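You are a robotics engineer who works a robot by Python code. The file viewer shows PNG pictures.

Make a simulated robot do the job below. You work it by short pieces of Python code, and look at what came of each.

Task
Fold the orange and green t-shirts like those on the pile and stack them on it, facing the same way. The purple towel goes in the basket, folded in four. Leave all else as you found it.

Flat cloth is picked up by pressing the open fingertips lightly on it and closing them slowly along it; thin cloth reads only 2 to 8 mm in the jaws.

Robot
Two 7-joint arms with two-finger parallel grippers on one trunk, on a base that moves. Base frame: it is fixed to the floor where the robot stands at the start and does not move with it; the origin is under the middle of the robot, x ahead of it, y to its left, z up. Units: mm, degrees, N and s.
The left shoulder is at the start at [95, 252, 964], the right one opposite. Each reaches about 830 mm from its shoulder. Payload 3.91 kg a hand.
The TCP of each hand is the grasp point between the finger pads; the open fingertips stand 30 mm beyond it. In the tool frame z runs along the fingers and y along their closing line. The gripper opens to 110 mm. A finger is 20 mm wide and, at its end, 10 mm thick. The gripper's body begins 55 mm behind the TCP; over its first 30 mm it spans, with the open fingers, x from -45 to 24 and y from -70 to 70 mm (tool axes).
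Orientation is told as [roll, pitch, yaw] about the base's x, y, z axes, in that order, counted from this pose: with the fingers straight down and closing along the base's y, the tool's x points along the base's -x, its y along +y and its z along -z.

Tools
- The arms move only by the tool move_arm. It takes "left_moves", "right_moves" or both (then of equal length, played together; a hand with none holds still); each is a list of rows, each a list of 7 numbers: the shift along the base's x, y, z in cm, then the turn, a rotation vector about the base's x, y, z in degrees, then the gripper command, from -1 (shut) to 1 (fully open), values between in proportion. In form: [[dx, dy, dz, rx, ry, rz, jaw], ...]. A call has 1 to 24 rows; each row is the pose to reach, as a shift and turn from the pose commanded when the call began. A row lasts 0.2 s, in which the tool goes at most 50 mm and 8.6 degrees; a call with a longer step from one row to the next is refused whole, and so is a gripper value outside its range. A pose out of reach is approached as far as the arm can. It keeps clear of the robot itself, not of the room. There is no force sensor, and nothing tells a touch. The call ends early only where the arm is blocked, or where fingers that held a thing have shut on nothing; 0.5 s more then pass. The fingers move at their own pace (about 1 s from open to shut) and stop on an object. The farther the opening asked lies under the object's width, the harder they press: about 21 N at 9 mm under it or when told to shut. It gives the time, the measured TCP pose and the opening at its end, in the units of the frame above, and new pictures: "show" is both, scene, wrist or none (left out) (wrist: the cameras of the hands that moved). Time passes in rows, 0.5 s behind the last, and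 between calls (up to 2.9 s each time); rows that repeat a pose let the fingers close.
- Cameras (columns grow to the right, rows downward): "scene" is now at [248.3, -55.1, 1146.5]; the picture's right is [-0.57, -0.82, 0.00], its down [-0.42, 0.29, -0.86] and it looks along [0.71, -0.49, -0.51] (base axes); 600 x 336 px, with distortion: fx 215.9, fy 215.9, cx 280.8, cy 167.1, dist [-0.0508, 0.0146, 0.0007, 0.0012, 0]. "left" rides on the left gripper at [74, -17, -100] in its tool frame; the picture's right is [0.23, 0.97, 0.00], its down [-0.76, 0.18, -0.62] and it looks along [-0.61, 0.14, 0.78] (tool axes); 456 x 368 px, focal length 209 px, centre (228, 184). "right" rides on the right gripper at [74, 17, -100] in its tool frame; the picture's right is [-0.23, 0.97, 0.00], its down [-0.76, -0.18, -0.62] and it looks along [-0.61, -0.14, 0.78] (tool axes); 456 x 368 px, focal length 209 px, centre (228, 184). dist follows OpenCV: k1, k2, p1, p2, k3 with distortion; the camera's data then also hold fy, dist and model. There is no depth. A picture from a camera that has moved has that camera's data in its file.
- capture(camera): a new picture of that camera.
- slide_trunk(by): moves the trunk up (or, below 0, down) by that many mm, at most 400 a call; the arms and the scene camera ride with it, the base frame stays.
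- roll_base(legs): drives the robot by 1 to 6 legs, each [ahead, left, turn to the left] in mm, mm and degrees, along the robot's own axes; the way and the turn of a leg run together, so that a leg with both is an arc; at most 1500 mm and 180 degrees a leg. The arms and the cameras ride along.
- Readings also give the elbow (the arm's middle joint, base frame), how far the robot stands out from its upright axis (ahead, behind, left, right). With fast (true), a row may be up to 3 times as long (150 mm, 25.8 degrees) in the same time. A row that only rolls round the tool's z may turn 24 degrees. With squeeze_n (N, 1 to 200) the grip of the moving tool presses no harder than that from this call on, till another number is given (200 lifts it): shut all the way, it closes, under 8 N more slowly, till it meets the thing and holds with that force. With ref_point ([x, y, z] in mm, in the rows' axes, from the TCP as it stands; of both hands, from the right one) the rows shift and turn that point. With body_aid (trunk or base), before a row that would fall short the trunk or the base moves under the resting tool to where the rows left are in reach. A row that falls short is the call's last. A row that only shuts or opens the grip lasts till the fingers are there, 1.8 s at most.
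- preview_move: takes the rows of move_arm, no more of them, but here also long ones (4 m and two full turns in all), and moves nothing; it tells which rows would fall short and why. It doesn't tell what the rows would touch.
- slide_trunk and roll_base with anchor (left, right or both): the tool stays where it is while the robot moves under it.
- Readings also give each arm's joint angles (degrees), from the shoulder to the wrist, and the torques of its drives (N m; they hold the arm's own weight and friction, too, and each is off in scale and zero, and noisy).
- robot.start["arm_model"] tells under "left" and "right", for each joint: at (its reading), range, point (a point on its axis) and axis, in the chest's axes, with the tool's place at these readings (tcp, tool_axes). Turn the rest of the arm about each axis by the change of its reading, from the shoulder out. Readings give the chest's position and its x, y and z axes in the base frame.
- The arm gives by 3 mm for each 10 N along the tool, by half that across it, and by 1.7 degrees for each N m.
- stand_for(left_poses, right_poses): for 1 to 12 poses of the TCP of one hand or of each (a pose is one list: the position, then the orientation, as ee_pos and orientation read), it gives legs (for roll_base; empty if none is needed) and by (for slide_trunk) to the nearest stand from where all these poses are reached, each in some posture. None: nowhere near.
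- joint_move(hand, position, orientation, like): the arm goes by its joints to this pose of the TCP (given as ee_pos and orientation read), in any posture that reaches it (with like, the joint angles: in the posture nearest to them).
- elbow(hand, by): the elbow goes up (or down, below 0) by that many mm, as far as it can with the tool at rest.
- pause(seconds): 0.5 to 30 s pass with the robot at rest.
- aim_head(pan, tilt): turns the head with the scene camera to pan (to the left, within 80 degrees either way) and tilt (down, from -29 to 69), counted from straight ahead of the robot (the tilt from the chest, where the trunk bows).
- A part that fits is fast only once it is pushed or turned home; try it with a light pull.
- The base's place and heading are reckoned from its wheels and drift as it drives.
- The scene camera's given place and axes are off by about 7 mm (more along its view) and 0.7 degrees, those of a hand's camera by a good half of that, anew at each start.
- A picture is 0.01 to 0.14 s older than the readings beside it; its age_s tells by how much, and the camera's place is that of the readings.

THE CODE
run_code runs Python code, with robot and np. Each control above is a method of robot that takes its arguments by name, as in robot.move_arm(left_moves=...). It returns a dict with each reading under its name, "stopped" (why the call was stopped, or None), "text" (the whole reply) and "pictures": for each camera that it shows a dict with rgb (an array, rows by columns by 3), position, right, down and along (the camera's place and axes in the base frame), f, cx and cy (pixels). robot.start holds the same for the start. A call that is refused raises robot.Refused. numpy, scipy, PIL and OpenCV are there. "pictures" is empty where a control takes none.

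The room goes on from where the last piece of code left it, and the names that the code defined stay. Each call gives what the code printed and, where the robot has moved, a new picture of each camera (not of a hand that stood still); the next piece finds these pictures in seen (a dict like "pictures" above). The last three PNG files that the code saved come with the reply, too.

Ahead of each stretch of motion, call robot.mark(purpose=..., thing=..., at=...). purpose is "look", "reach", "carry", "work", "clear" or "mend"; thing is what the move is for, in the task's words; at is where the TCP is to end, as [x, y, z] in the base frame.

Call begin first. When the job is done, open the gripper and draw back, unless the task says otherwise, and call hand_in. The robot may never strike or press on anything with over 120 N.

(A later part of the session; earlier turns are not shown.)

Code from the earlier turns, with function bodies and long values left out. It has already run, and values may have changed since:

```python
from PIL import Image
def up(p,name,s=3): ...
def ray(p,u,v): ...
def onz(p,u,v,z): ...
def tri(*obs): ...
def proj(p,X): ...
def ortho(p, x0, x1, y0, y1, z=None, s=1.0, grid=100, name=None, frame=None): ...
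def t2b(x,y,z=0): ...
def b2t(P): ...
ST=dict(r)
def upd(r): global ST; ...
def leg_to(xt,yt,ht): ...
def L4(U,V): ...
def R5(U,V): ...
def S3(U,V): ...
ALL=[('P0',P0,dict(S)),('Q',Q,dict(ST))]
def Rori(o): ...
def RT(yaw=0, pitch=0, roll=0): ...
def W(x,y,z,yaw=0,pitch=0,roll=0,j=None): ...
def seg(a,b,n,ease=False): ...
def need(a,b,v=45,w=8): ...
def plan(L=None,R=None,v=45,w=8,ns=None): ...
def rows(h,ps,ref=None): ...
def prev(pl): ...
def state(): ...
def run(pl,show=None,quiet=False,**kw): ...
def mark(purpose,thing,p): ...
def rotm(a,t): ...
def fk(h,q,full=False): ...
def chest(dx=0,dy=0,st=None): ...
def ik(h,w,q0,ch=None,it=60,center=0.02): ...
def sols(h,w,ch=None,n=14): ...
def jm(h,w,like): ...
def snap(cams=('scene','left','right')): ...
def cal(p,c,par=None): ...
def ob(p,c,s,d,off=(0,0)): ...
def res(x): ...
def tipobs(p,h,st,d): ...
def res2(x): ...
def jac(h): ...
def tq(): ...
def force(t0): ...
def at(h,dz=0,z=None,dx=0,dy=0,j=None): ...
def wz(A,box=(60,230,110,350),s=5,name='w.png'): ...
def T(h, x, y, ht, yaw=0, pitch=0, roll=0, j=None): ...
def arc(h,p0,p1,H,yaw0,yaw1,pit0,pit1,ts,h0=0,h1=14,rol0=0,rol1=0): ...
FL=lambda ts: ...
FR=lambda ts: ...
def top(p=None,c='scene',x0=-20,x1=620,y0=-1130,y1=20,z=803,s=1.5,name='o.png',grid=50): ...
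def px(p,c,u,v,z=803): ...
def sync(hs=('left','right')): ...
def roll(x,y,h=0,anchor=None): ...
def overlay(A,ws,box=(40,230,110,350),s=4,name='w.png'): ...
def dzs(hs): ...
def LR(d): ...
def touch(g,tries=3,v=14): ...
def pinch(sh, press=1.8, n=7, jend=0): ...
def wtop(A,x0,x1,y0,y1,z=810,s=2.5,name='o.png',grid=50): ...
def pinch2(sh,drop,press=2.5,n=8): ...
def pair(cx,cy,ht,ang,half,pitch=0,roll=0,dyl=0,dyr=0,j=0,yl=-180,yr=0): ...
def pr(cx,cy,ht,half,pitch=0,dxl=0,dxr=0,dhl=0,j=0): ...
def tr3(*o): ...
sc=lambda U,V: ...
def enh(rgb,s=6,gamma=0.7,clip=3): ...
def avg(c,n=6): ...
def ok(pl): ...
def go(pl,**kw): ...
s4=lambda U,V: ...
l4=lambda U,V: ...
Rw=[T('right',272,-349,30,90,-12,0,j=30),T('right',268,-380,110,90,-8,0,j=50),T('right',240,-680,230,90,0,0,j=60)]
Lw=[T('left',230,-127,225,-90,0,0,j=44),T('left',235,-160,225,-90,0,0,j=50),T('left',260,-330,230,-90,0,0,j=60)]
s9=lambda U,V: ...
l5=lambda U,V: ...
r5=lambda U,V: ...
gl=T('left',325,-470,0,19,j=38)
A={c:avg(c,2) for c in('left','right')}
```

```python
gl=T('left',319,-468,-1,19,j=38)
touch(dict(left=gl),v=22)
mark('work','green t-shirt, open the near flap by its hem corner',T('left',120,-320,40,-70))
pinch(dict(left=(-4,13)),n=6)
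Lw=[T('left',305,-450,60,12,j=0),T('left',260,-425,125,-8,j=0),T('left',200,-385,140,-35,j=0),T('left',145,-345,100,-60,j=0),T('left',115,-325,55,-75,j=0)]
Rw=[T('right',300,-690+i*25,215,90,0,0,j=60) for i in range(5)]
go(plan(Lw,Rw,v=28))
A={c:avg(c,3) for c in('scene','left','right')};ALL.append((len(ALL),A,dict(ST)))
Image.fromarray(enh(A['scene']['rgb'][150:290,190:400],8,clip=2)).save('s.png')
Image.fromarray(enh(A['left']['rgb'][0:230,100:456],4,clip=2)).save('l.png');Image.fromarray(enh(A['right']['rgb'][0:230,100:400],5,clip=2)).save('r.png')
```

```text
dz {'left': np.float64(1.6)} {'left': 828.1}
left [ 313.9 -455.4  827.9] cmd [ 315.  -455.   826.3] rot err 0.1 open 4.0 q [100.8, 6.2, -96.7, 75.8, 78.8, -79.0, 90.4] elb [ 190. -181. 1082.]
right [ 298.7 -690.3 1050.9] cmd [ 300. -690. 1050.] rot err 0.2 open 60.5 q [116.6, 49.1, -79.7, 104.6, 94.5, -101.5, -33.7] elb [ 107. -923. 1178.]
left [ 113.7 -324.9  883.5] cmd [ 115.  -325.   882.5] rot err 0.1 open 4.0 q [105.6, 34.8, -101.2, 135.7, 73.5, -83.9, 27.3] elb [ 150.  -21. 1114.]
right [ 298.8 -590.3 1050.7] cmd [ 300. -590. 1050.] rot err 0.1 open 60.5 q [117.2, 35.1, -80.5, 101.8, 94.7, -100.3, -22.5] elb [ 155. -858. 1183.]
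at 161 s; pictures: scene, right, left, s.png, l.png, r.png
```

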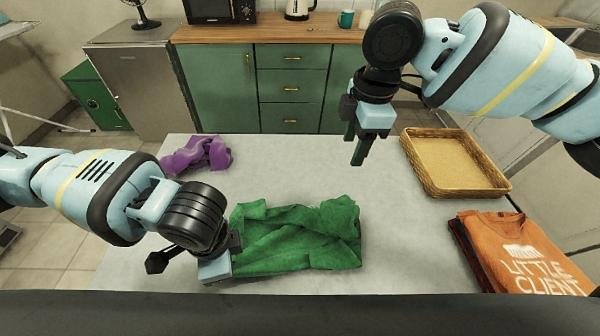

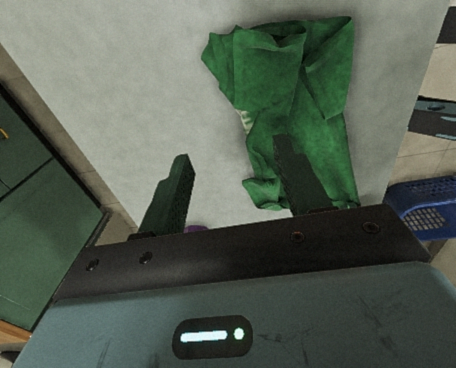

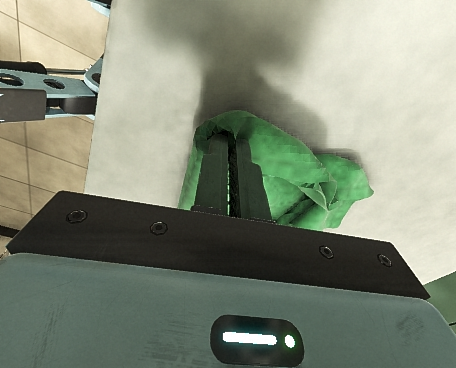

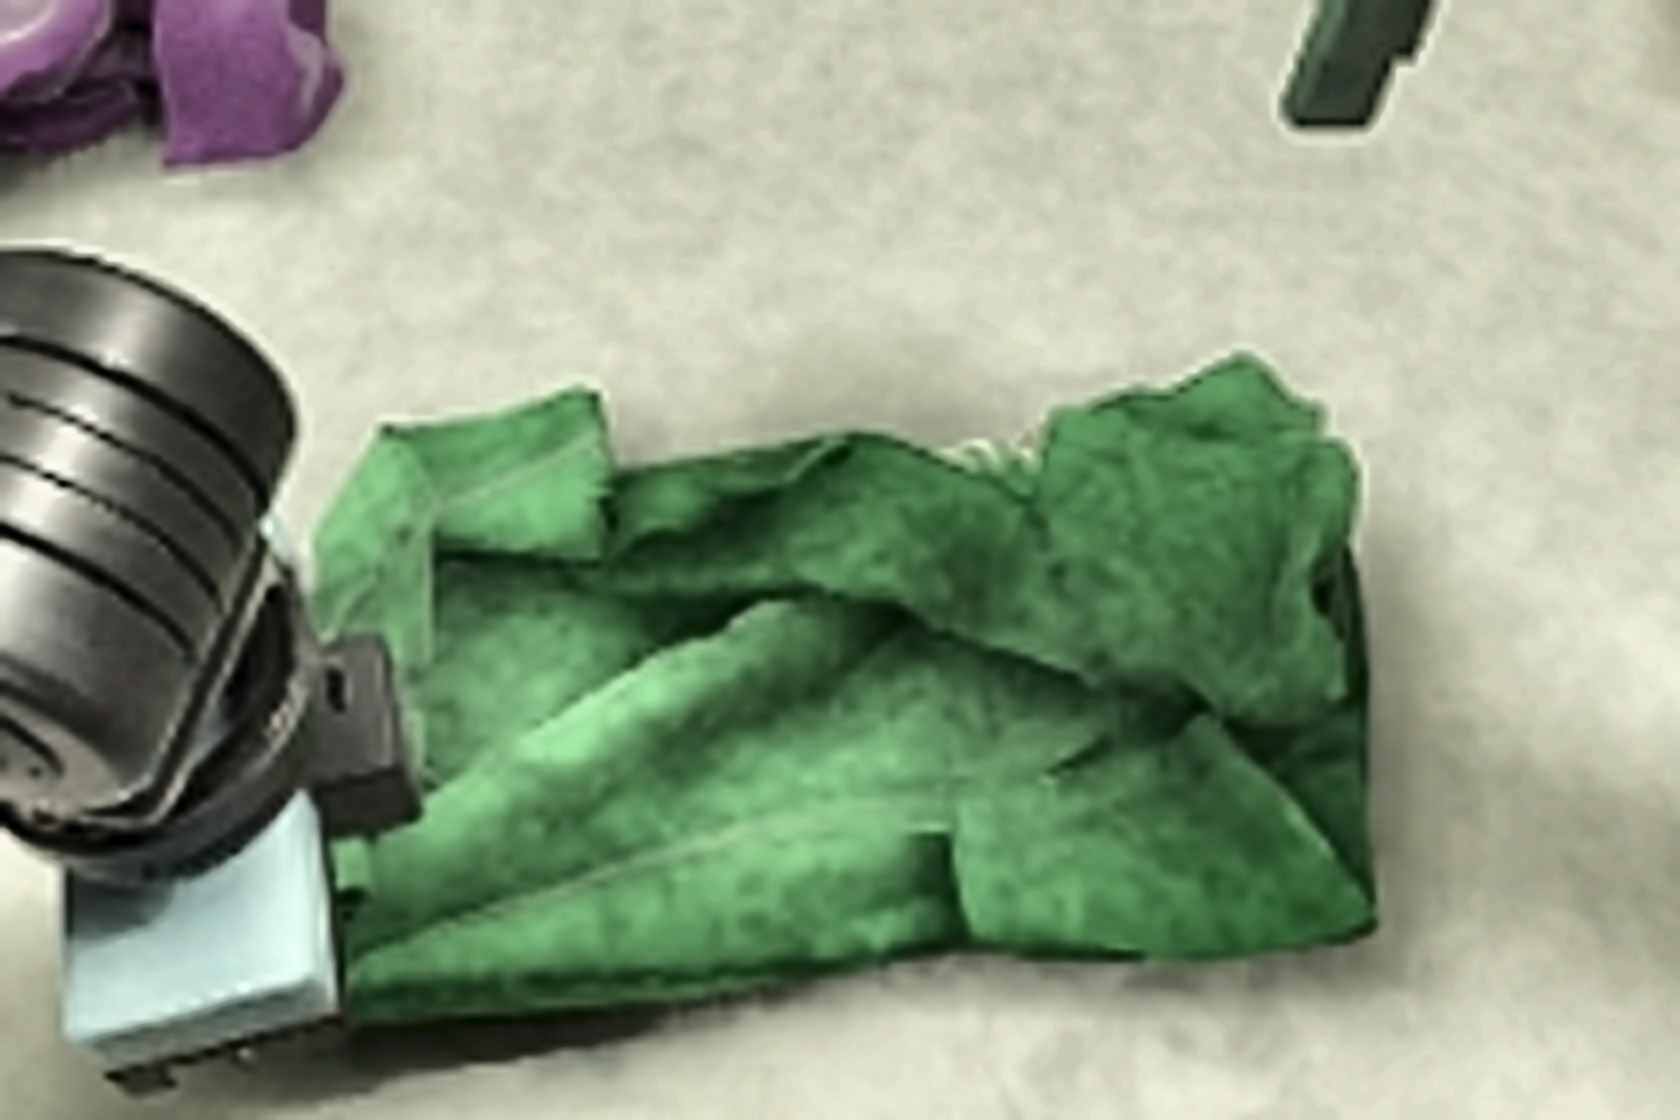

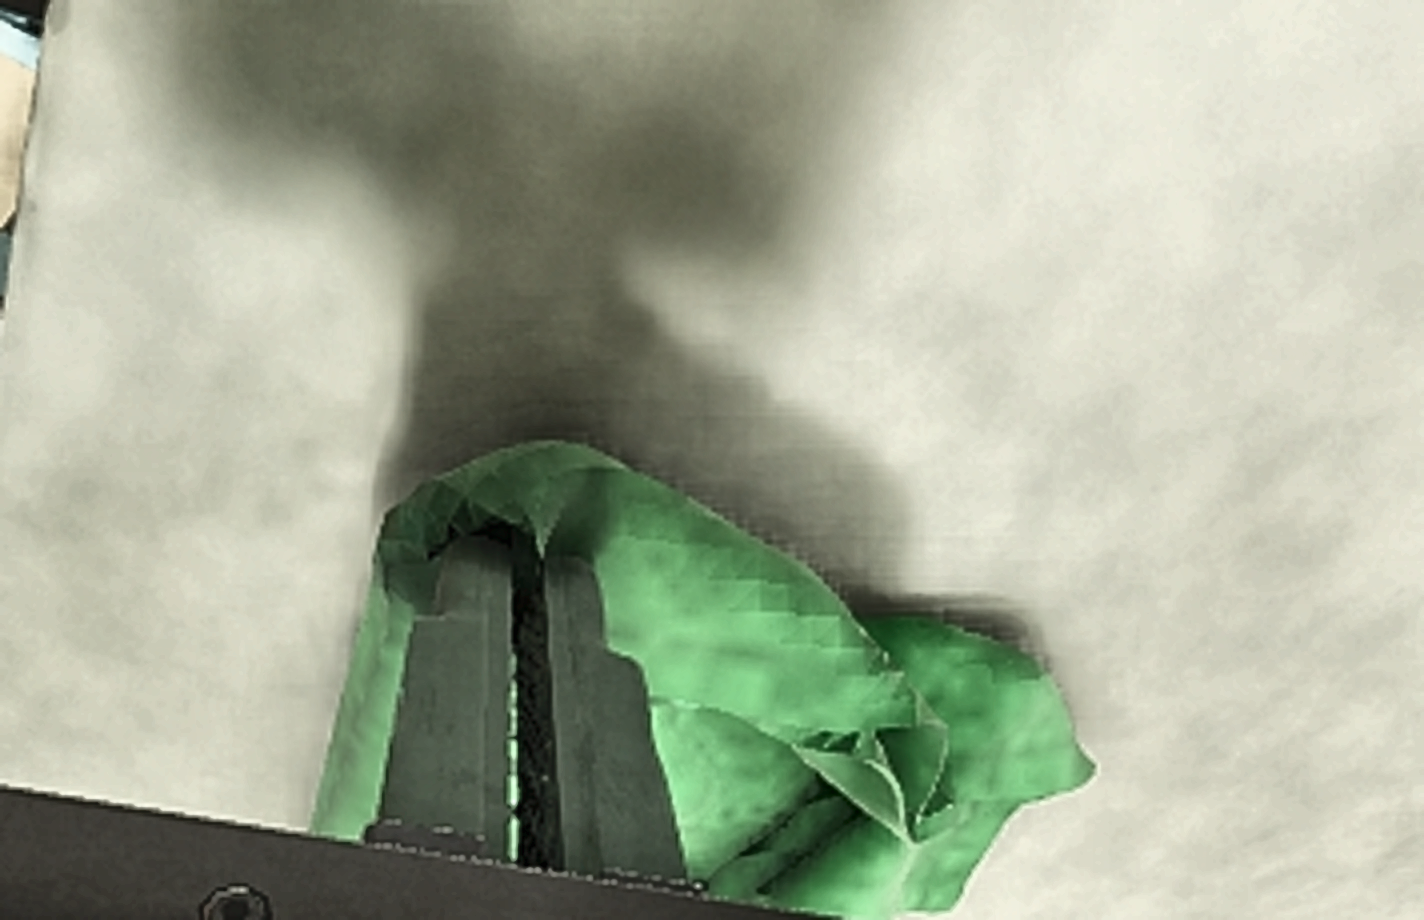

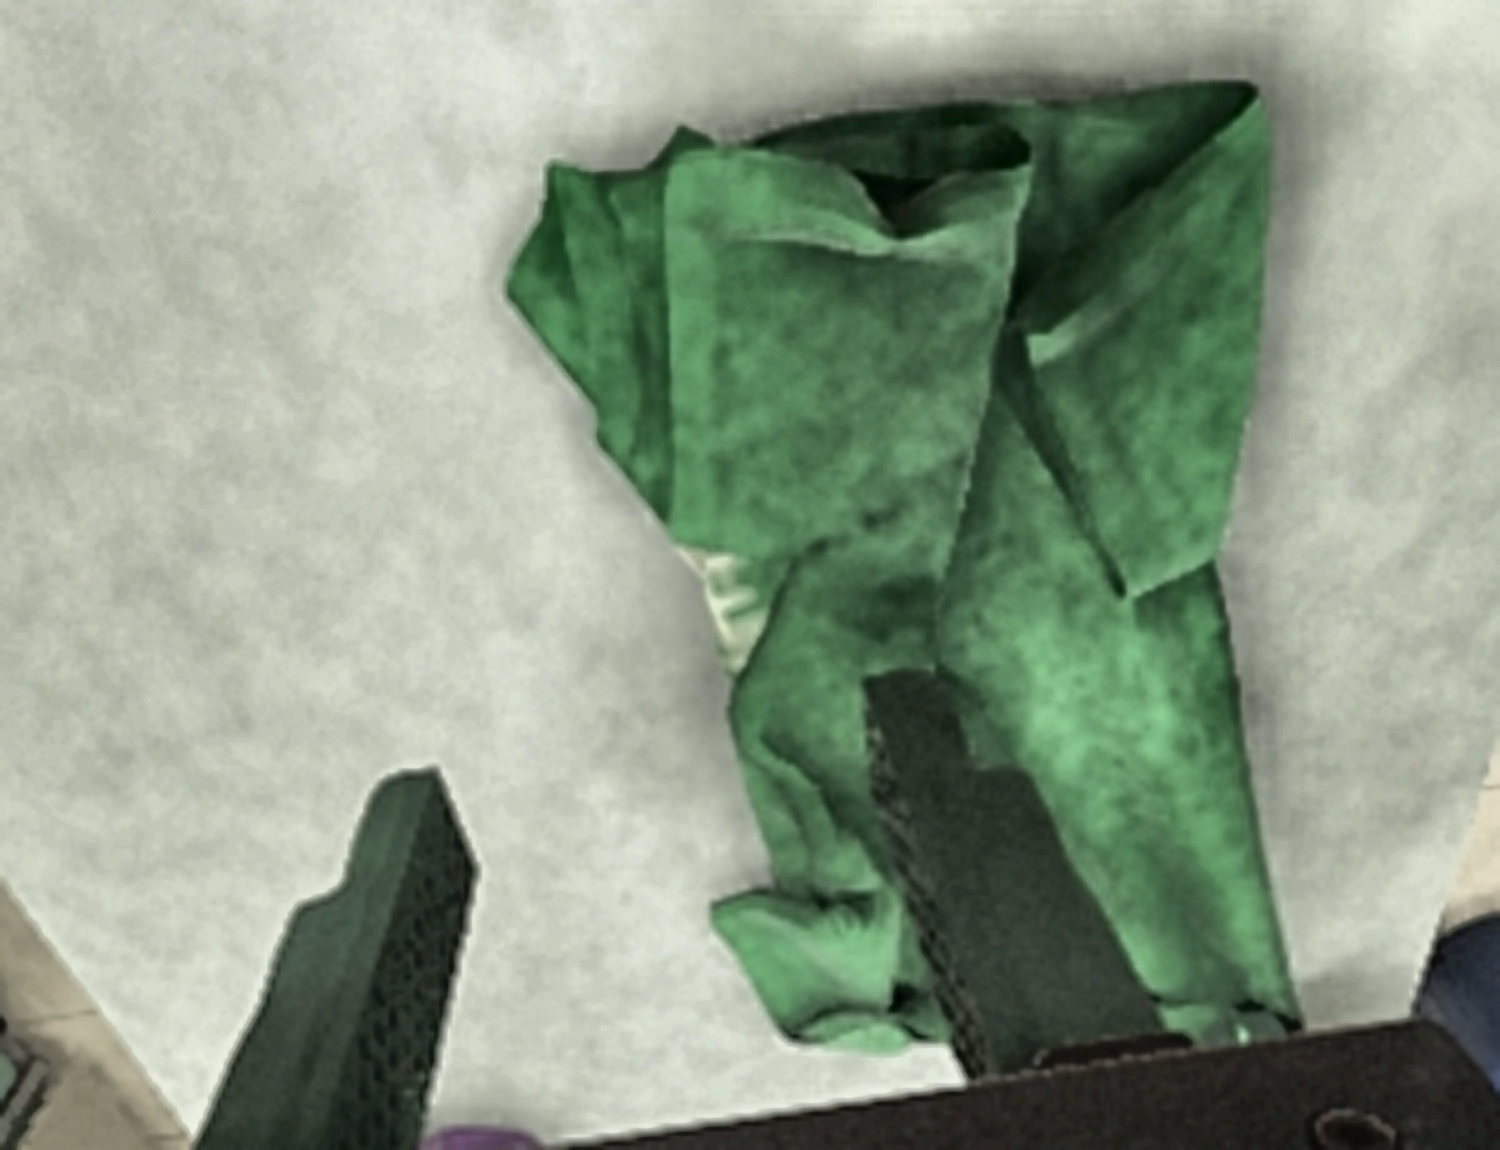

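```python
s8=lambda U,V:('scene',190+U/8-.5,150+V/8-.5);l4=lambda U,V:('left',100+U/4,V/4)
print(tr3(s8(590,390),r5(712,908),l4(1097,770)),tr3(s8(602,555),r5(897,895)),tr3(s8(385,428),r5(785,1035)))
mark('reach','green t-shirt, second hem corner',T('right',290,-410,20,90))
go(plan(None,[T('right',285,-400,115,90,0,0,j=50)],v=38))
A={c:avg(c,4) for c in('right',)};ALL.append((len(ALL),A,dict(ST)))
Image.fromarray(enh(A['right']['rgb'][0:230,130:400],6,clip=2.5)).save('r.png')
```

```text
(array([ 334.3, -360.5,  764. ]), [24.7, 15.4, 29.4]) (array([ 241.8, -398.1,  818.1]), [1.1, 1.1]) (array([ 296.1, -318.1,  805.8]), [0.5, 0.5])
left [ 113.8 -324.9  883.7] cmd [ 115.  -325.   882.5] rot err 0.2 open 4.0 q [106.6, 34.6, -102.0, 135.7, 73.9, -83.2, 27.6] elb [ 152.  -22. 1118.]
right [ 283.8 -399.7  950.9] cmd [ 285. -400.  950.] rot err 0.3 open 50.5 q [109.1, 6.2, -87.3, 86.1, 84.4, -91.8, -10.0] elb [ 200. -697. 1134.]
at 163 s; pictures: scene, right, r.png
```

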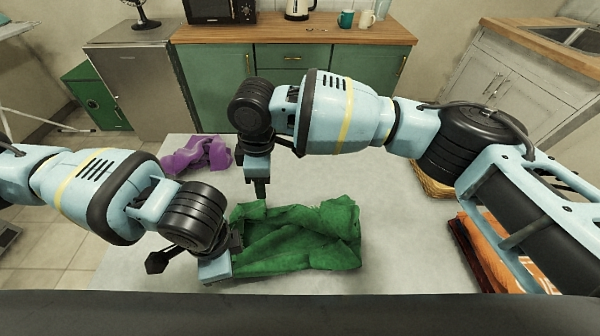

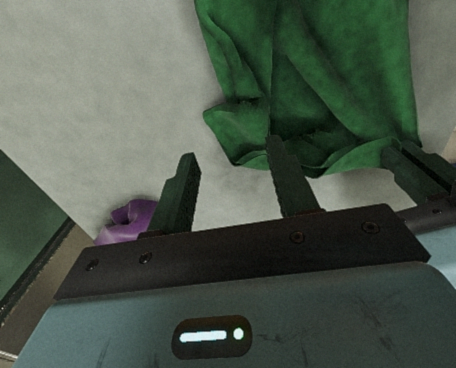

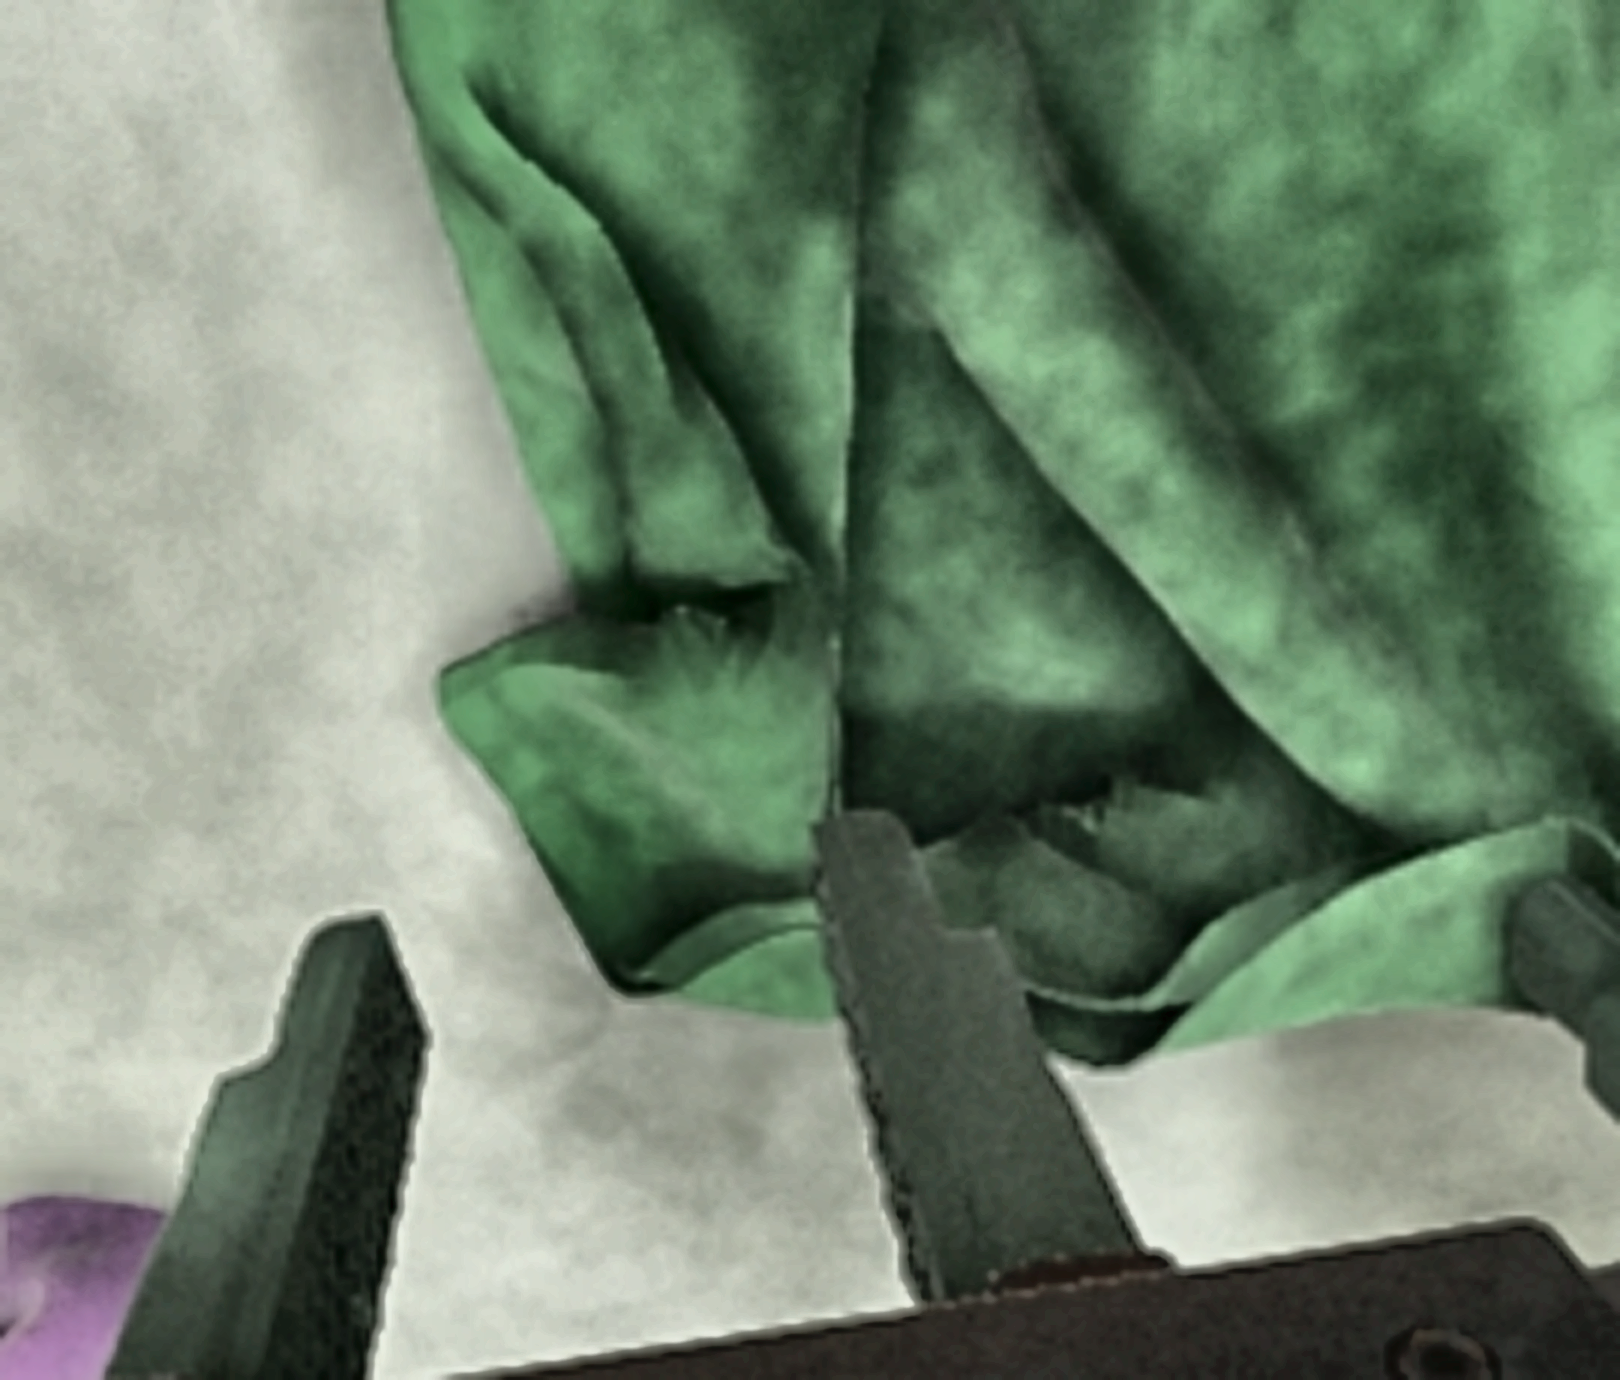

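```python
mark('work','green t-shirt, unroll the hem',T('left',125,-240,30,-80))
go(plan([T('left',118,-280,45,-80,j=0),T('left',122,-235,28,-85,j=0)],[T('right',275,-380,115,90,0,0,j=50),T('right',265,-350,110,90,0,0,j=60)],v=18))
A={c:avg(c,3) for c in('scene','left','right')};ALL.append((len(ALL),A,dict(ST)))
Image.fromarray(enh(A['right']['rgb'][0:230,130:400],6,clip=2.5)).save('r.png');Image.fromarray(enh(A['left']['rgb'][60:230,200:430],6,clip=2)).save('l.png')
Image.fromarray(enh(A['scene']['rgb'][170:290,170:380],8,clip=2)).save('s.png')
```

```text
left [ 119.8 -235.1  855.7] cmd [ 122.  -235.   855.5] rot err 0.2 open 4.0 q [105.4, 53.2, -107.6, 138.4, 67.7, -77.9, 3.1] elb [  82.   63. 1120.]
right [ 263.7 -350.5  945.6] cmd [ 265. -350.  945.] rot err 0.1 open 59.5 q [108.9, -1.6, -88.4, 81.4, 84.5, -91.0, -6.8] elb [ 196. -651. 1134.]
at 165 s; pictures: scene, right, left, r.png, l.png, s.png
```

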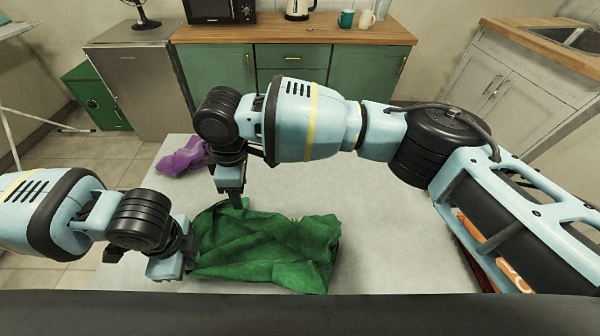

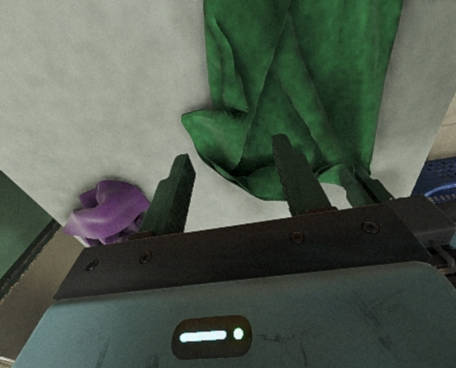

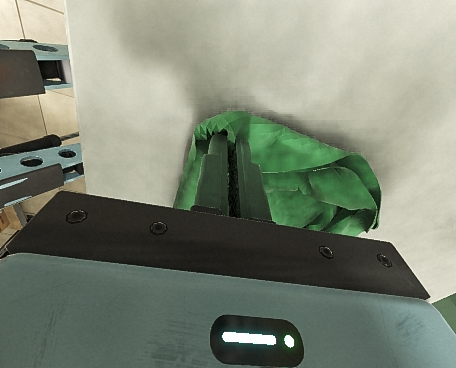

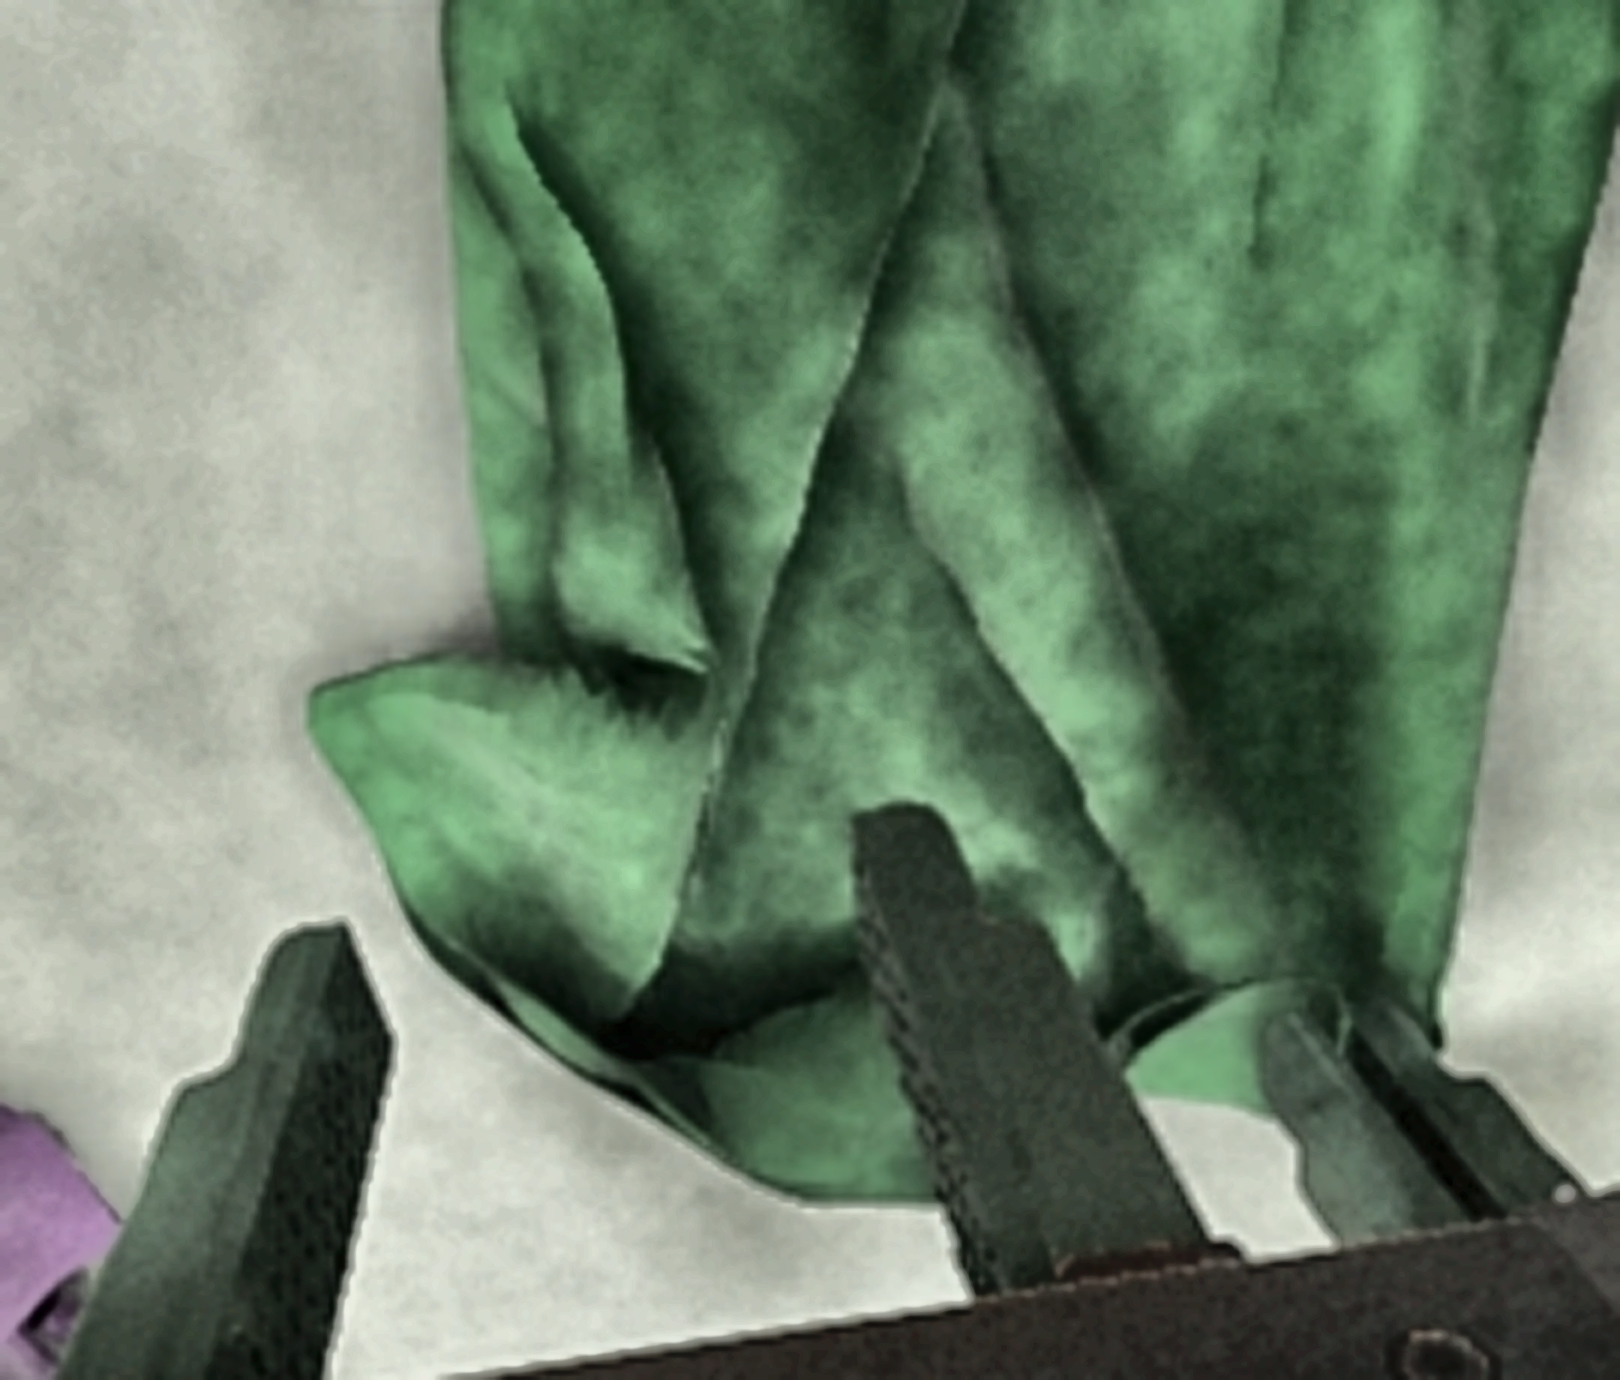

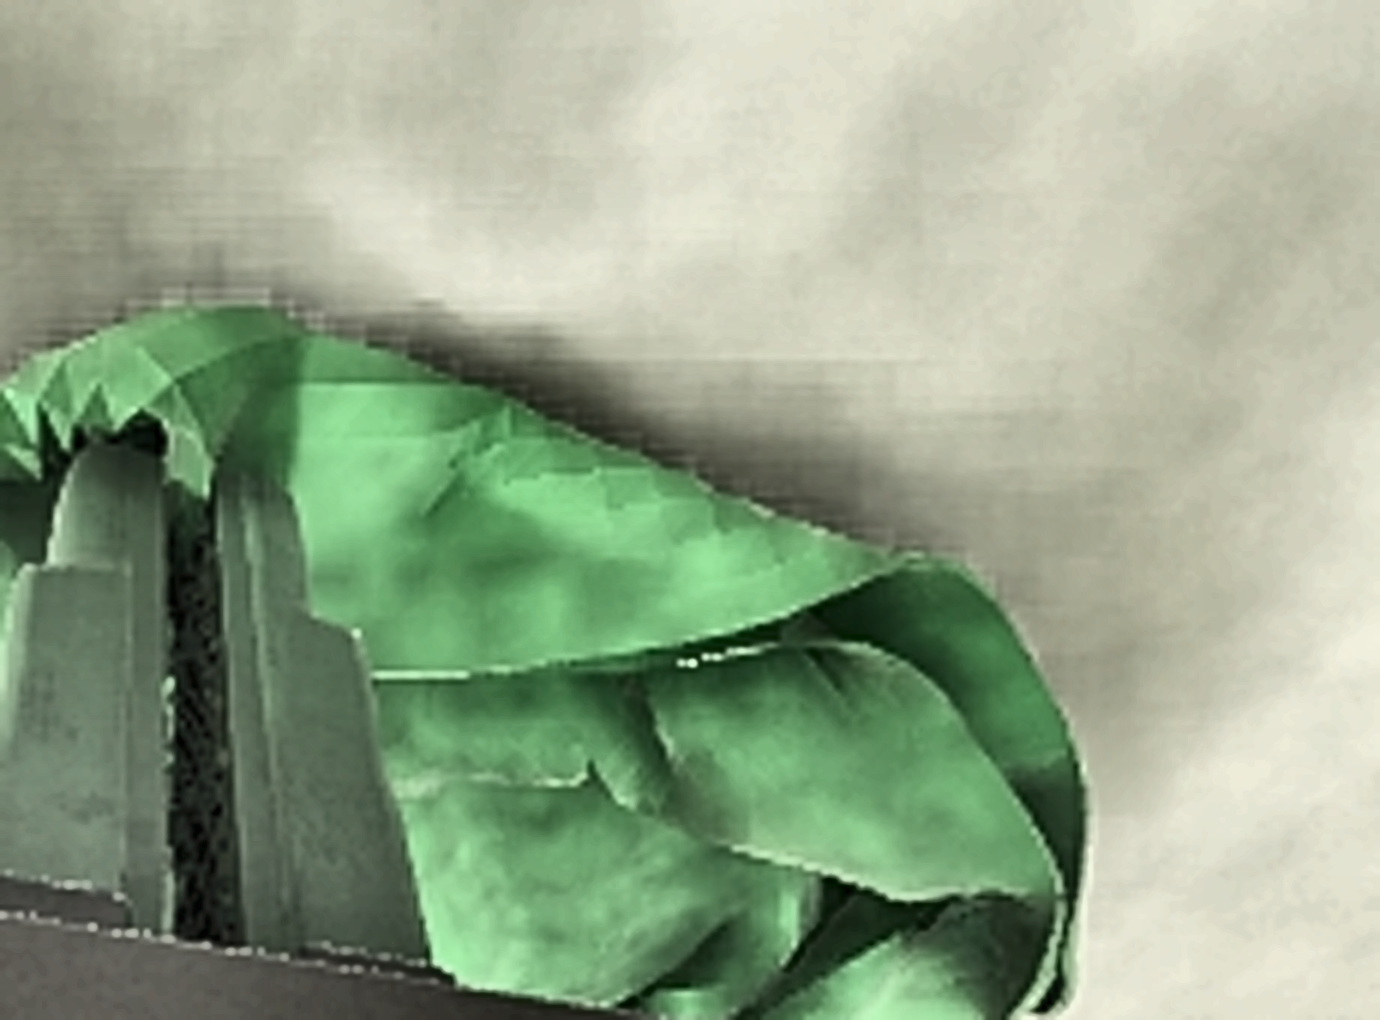

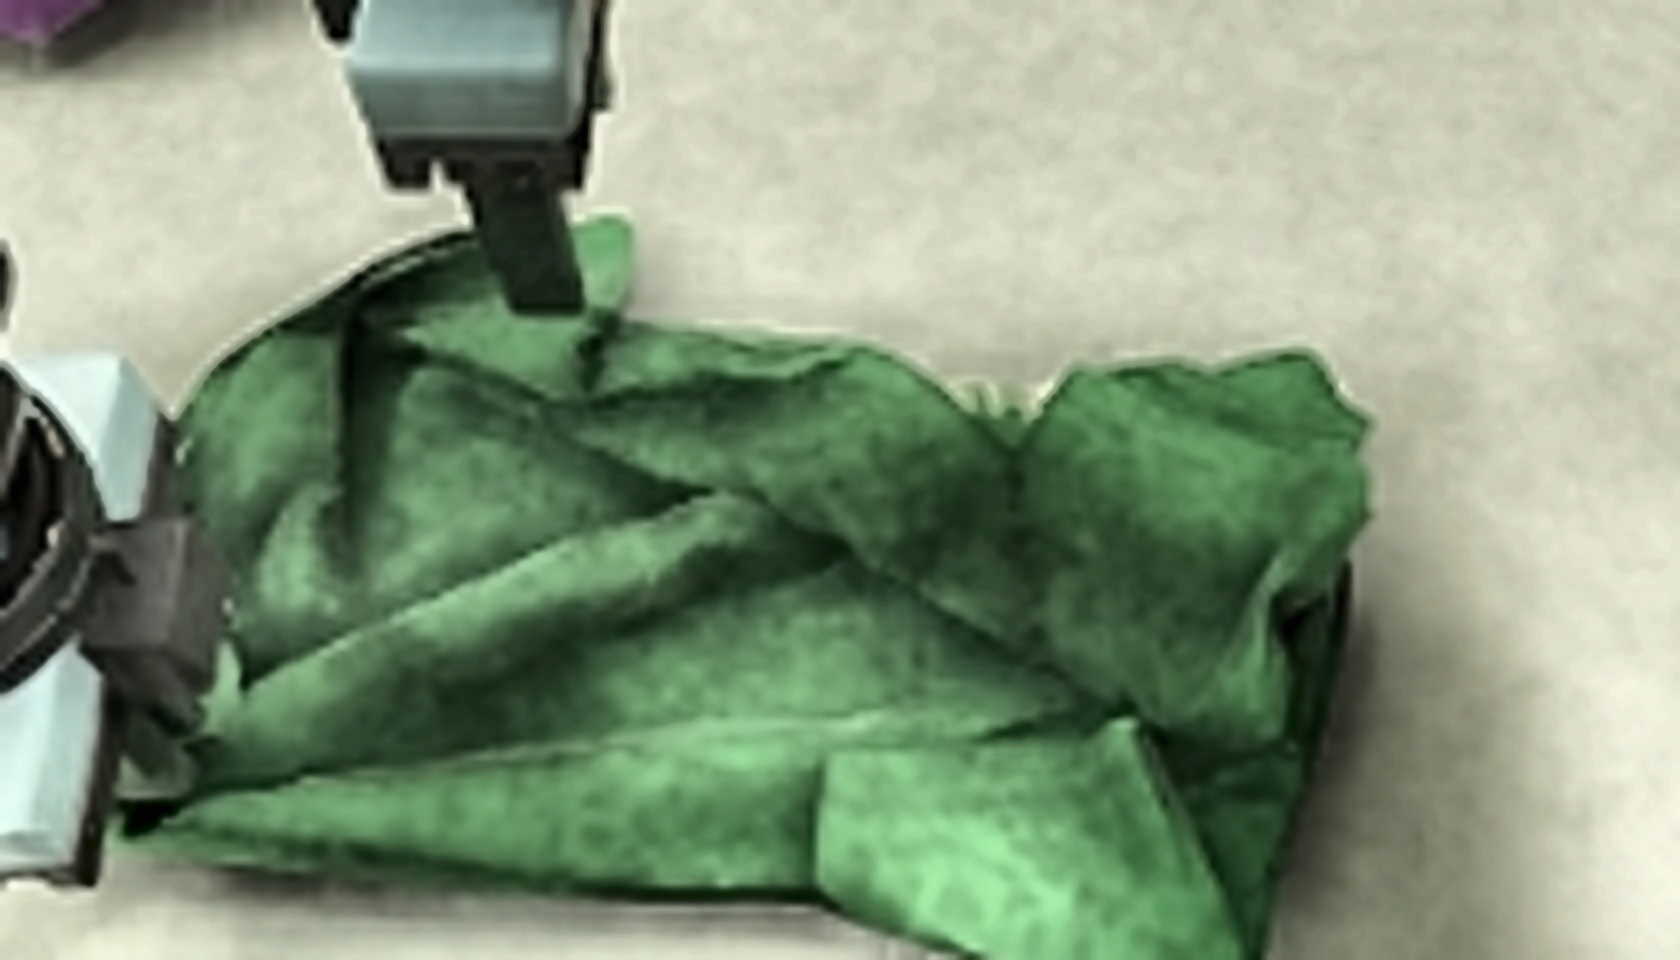

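```python
s8=lambda U,V:('scene',170+U/8-.5,170+V/8-.5);r6=lambda U,V:('right',130+U/6,V/6);l6=lambda U,V:('left',200+U/6,60+V/6)
print('B',tr3(s8(385,332),r6(625,1015)))
print('seam kink',tr3(s8(415,352),r6(660,965)))
print('seam mid',tr3(s8(550,410),r6(725,740)))
print('far fold',tr3(s8(628,222),r6(310,700)))
print('buckle',tr3(s8(592,392),r6(705,665)))
print('cross',tr3(s8(725,488),r6(950,75)))
for z in(805,815,825): print(z,[px(A['right'],'right',*r6(U,V)[1:],z)[:2] for U,V in[(625,1015),(660,965),(725,740)]])
```

```text
B (array([ 277.2, -261.7,  797. ]), [1.8, 1.8])
seam kink (array([ 266.5, -275.6,  801.5]), [1.0, 1.0])
seam mid (array([ 244.1, -325.5,  803.8]), [0.7, 0.7])
far fold (array([ 329.8, -342.3,  782. ]), [1.7, 1.7])
buckle (array([ 246.1, -342. ,  811.4]), [1.2, 1.2])
cross (array([ 201.9, -404.9,  841.5]), [15.0, 15.0])
805 [array([ 277.2, -265.3]), array([ 266.8, -276.8]), array([ 244.3, -325.4])]
815 [array([ 276., -272.]), array([ 266., -283.]), array([ 244.5, -329.6])]
825 [array([ 274.7, -278.7]), array([ 265.1, -289.3]), array([ 244.6, -333.8])]
at 165 s; pictures: none, as the robot has not moved
```

```python
gr=T('right',276,-294,3,61,j=34)
mark('reach','green t-shirt, second hem corner',gr)
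go(plan(None,[T('right',276,-294,45,61,j=34)],v=25),quiet=True)
A={'right':avg('right',3)}
A['right']['rgb']=enh(A['right']['rgb'],1,clip=1.5);overlay(A,dict(right=T('right',276,-294,8,61,j=34)),s=6,box=(40,230,130,350))
```

```text
at 166 s; pictures: scene, right, w.png
```

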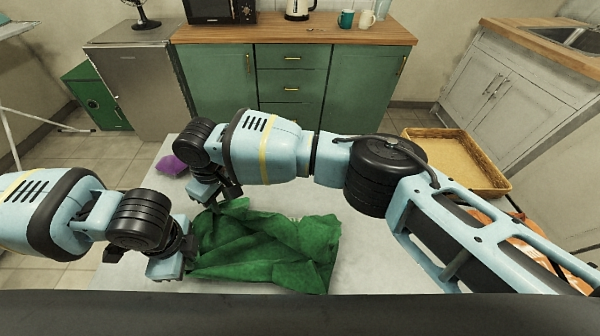

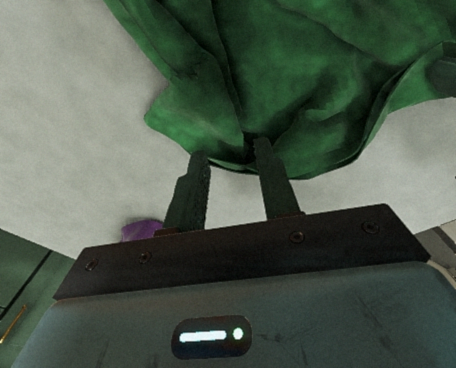

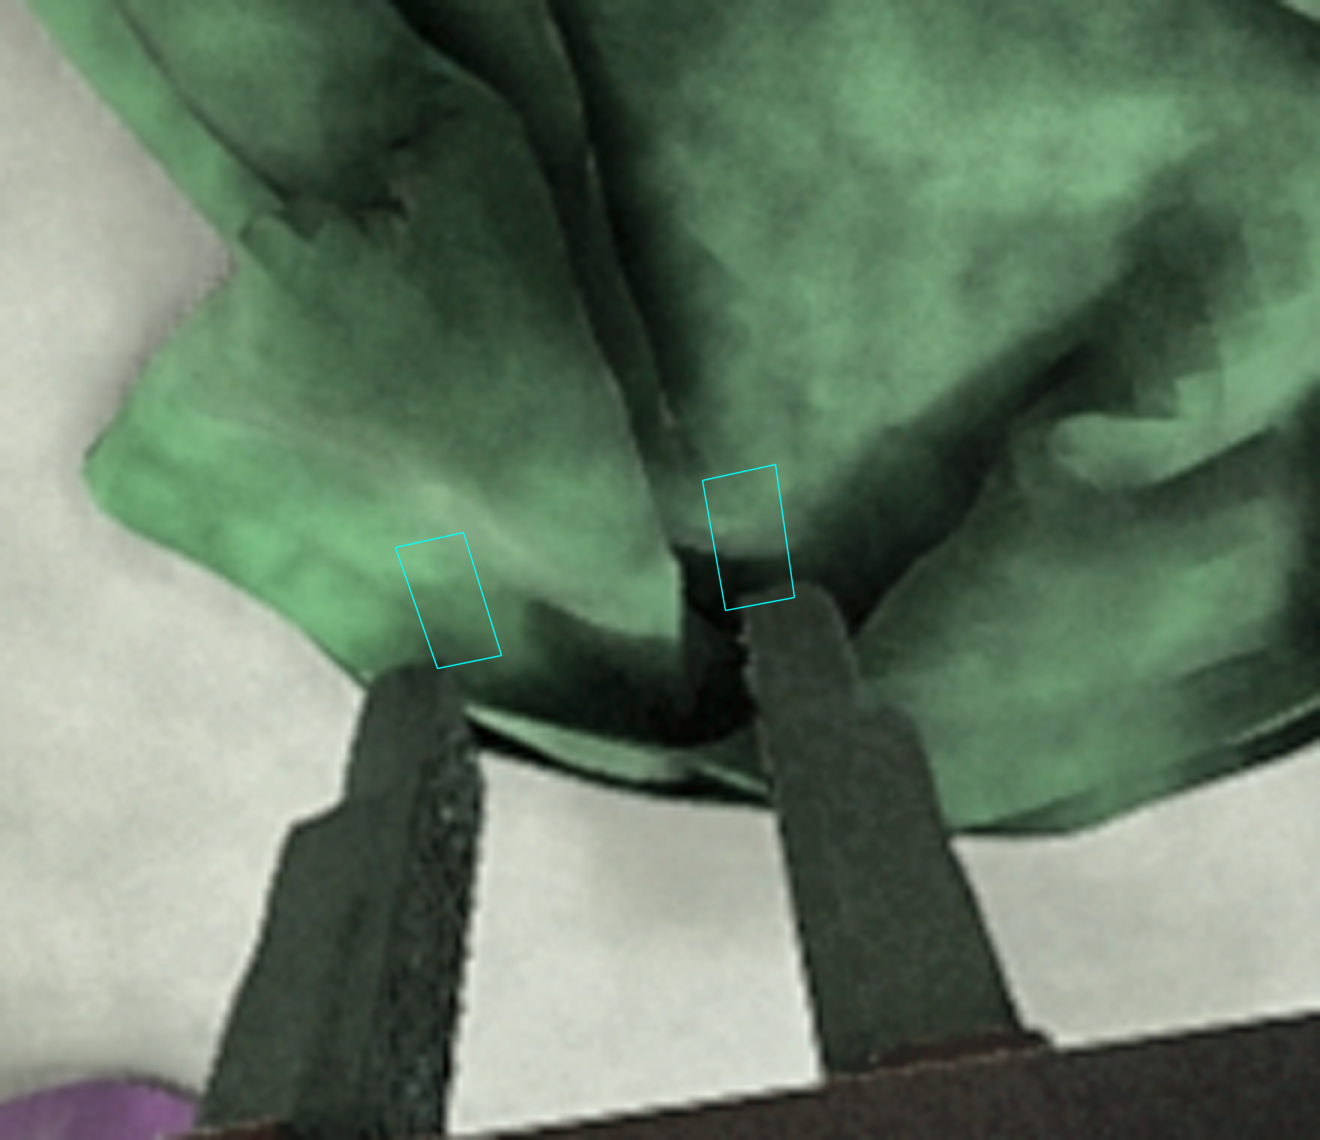

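```python
mark('work','green t-shirt, pinch the second hem corner',T('right',285,-298,70,61))
go(plan(None,[T('right',271,-293,6,61,j=38),T('right',278,-297,6,61,j=0),T('right',278,-297,6,61,j=0),T('right',292,-300,70,66,j=0)],v=[15,10,10,22],ns=[0,6,1,0]))
A={c:avg(c,2) for c in('scene','left','right')};ALL.append((len(ALL),A,dict(ST)))
Image.fromarray(enh(A['right']['rgb'][0:230,130:400],5,clip=2.5)).save('r.png');Image.fromarray(enh(A['left']['rgb'][60:230,200:430],5,clip=2)).save('l.png')
Image.fromarray(enh(A['scene']['rgb'][170:290,170:380],7,clip=2)).save('s.png')
```

```text
left [ 120.9 -235.2  856.2] cmd [ 122.  -235.   855.5] rot err 0.2 open 4.0 q [105.6, 53.2, -107.4, 138.4, 67.9, -78.0, 3.1] elb [  83.   63. 1120.]
right [ 290.1 -300.5  905.8] cmd [ 292. -300.  905.] rot err 0.2 open 4.8 q [104.6, -12.5, -89.0, 62.0, 80.2, -88.1, 8.6] elb [ 180. -589. 1110.]
at 170 s; pictures: scene, right, r.png, l.png, s.png
```

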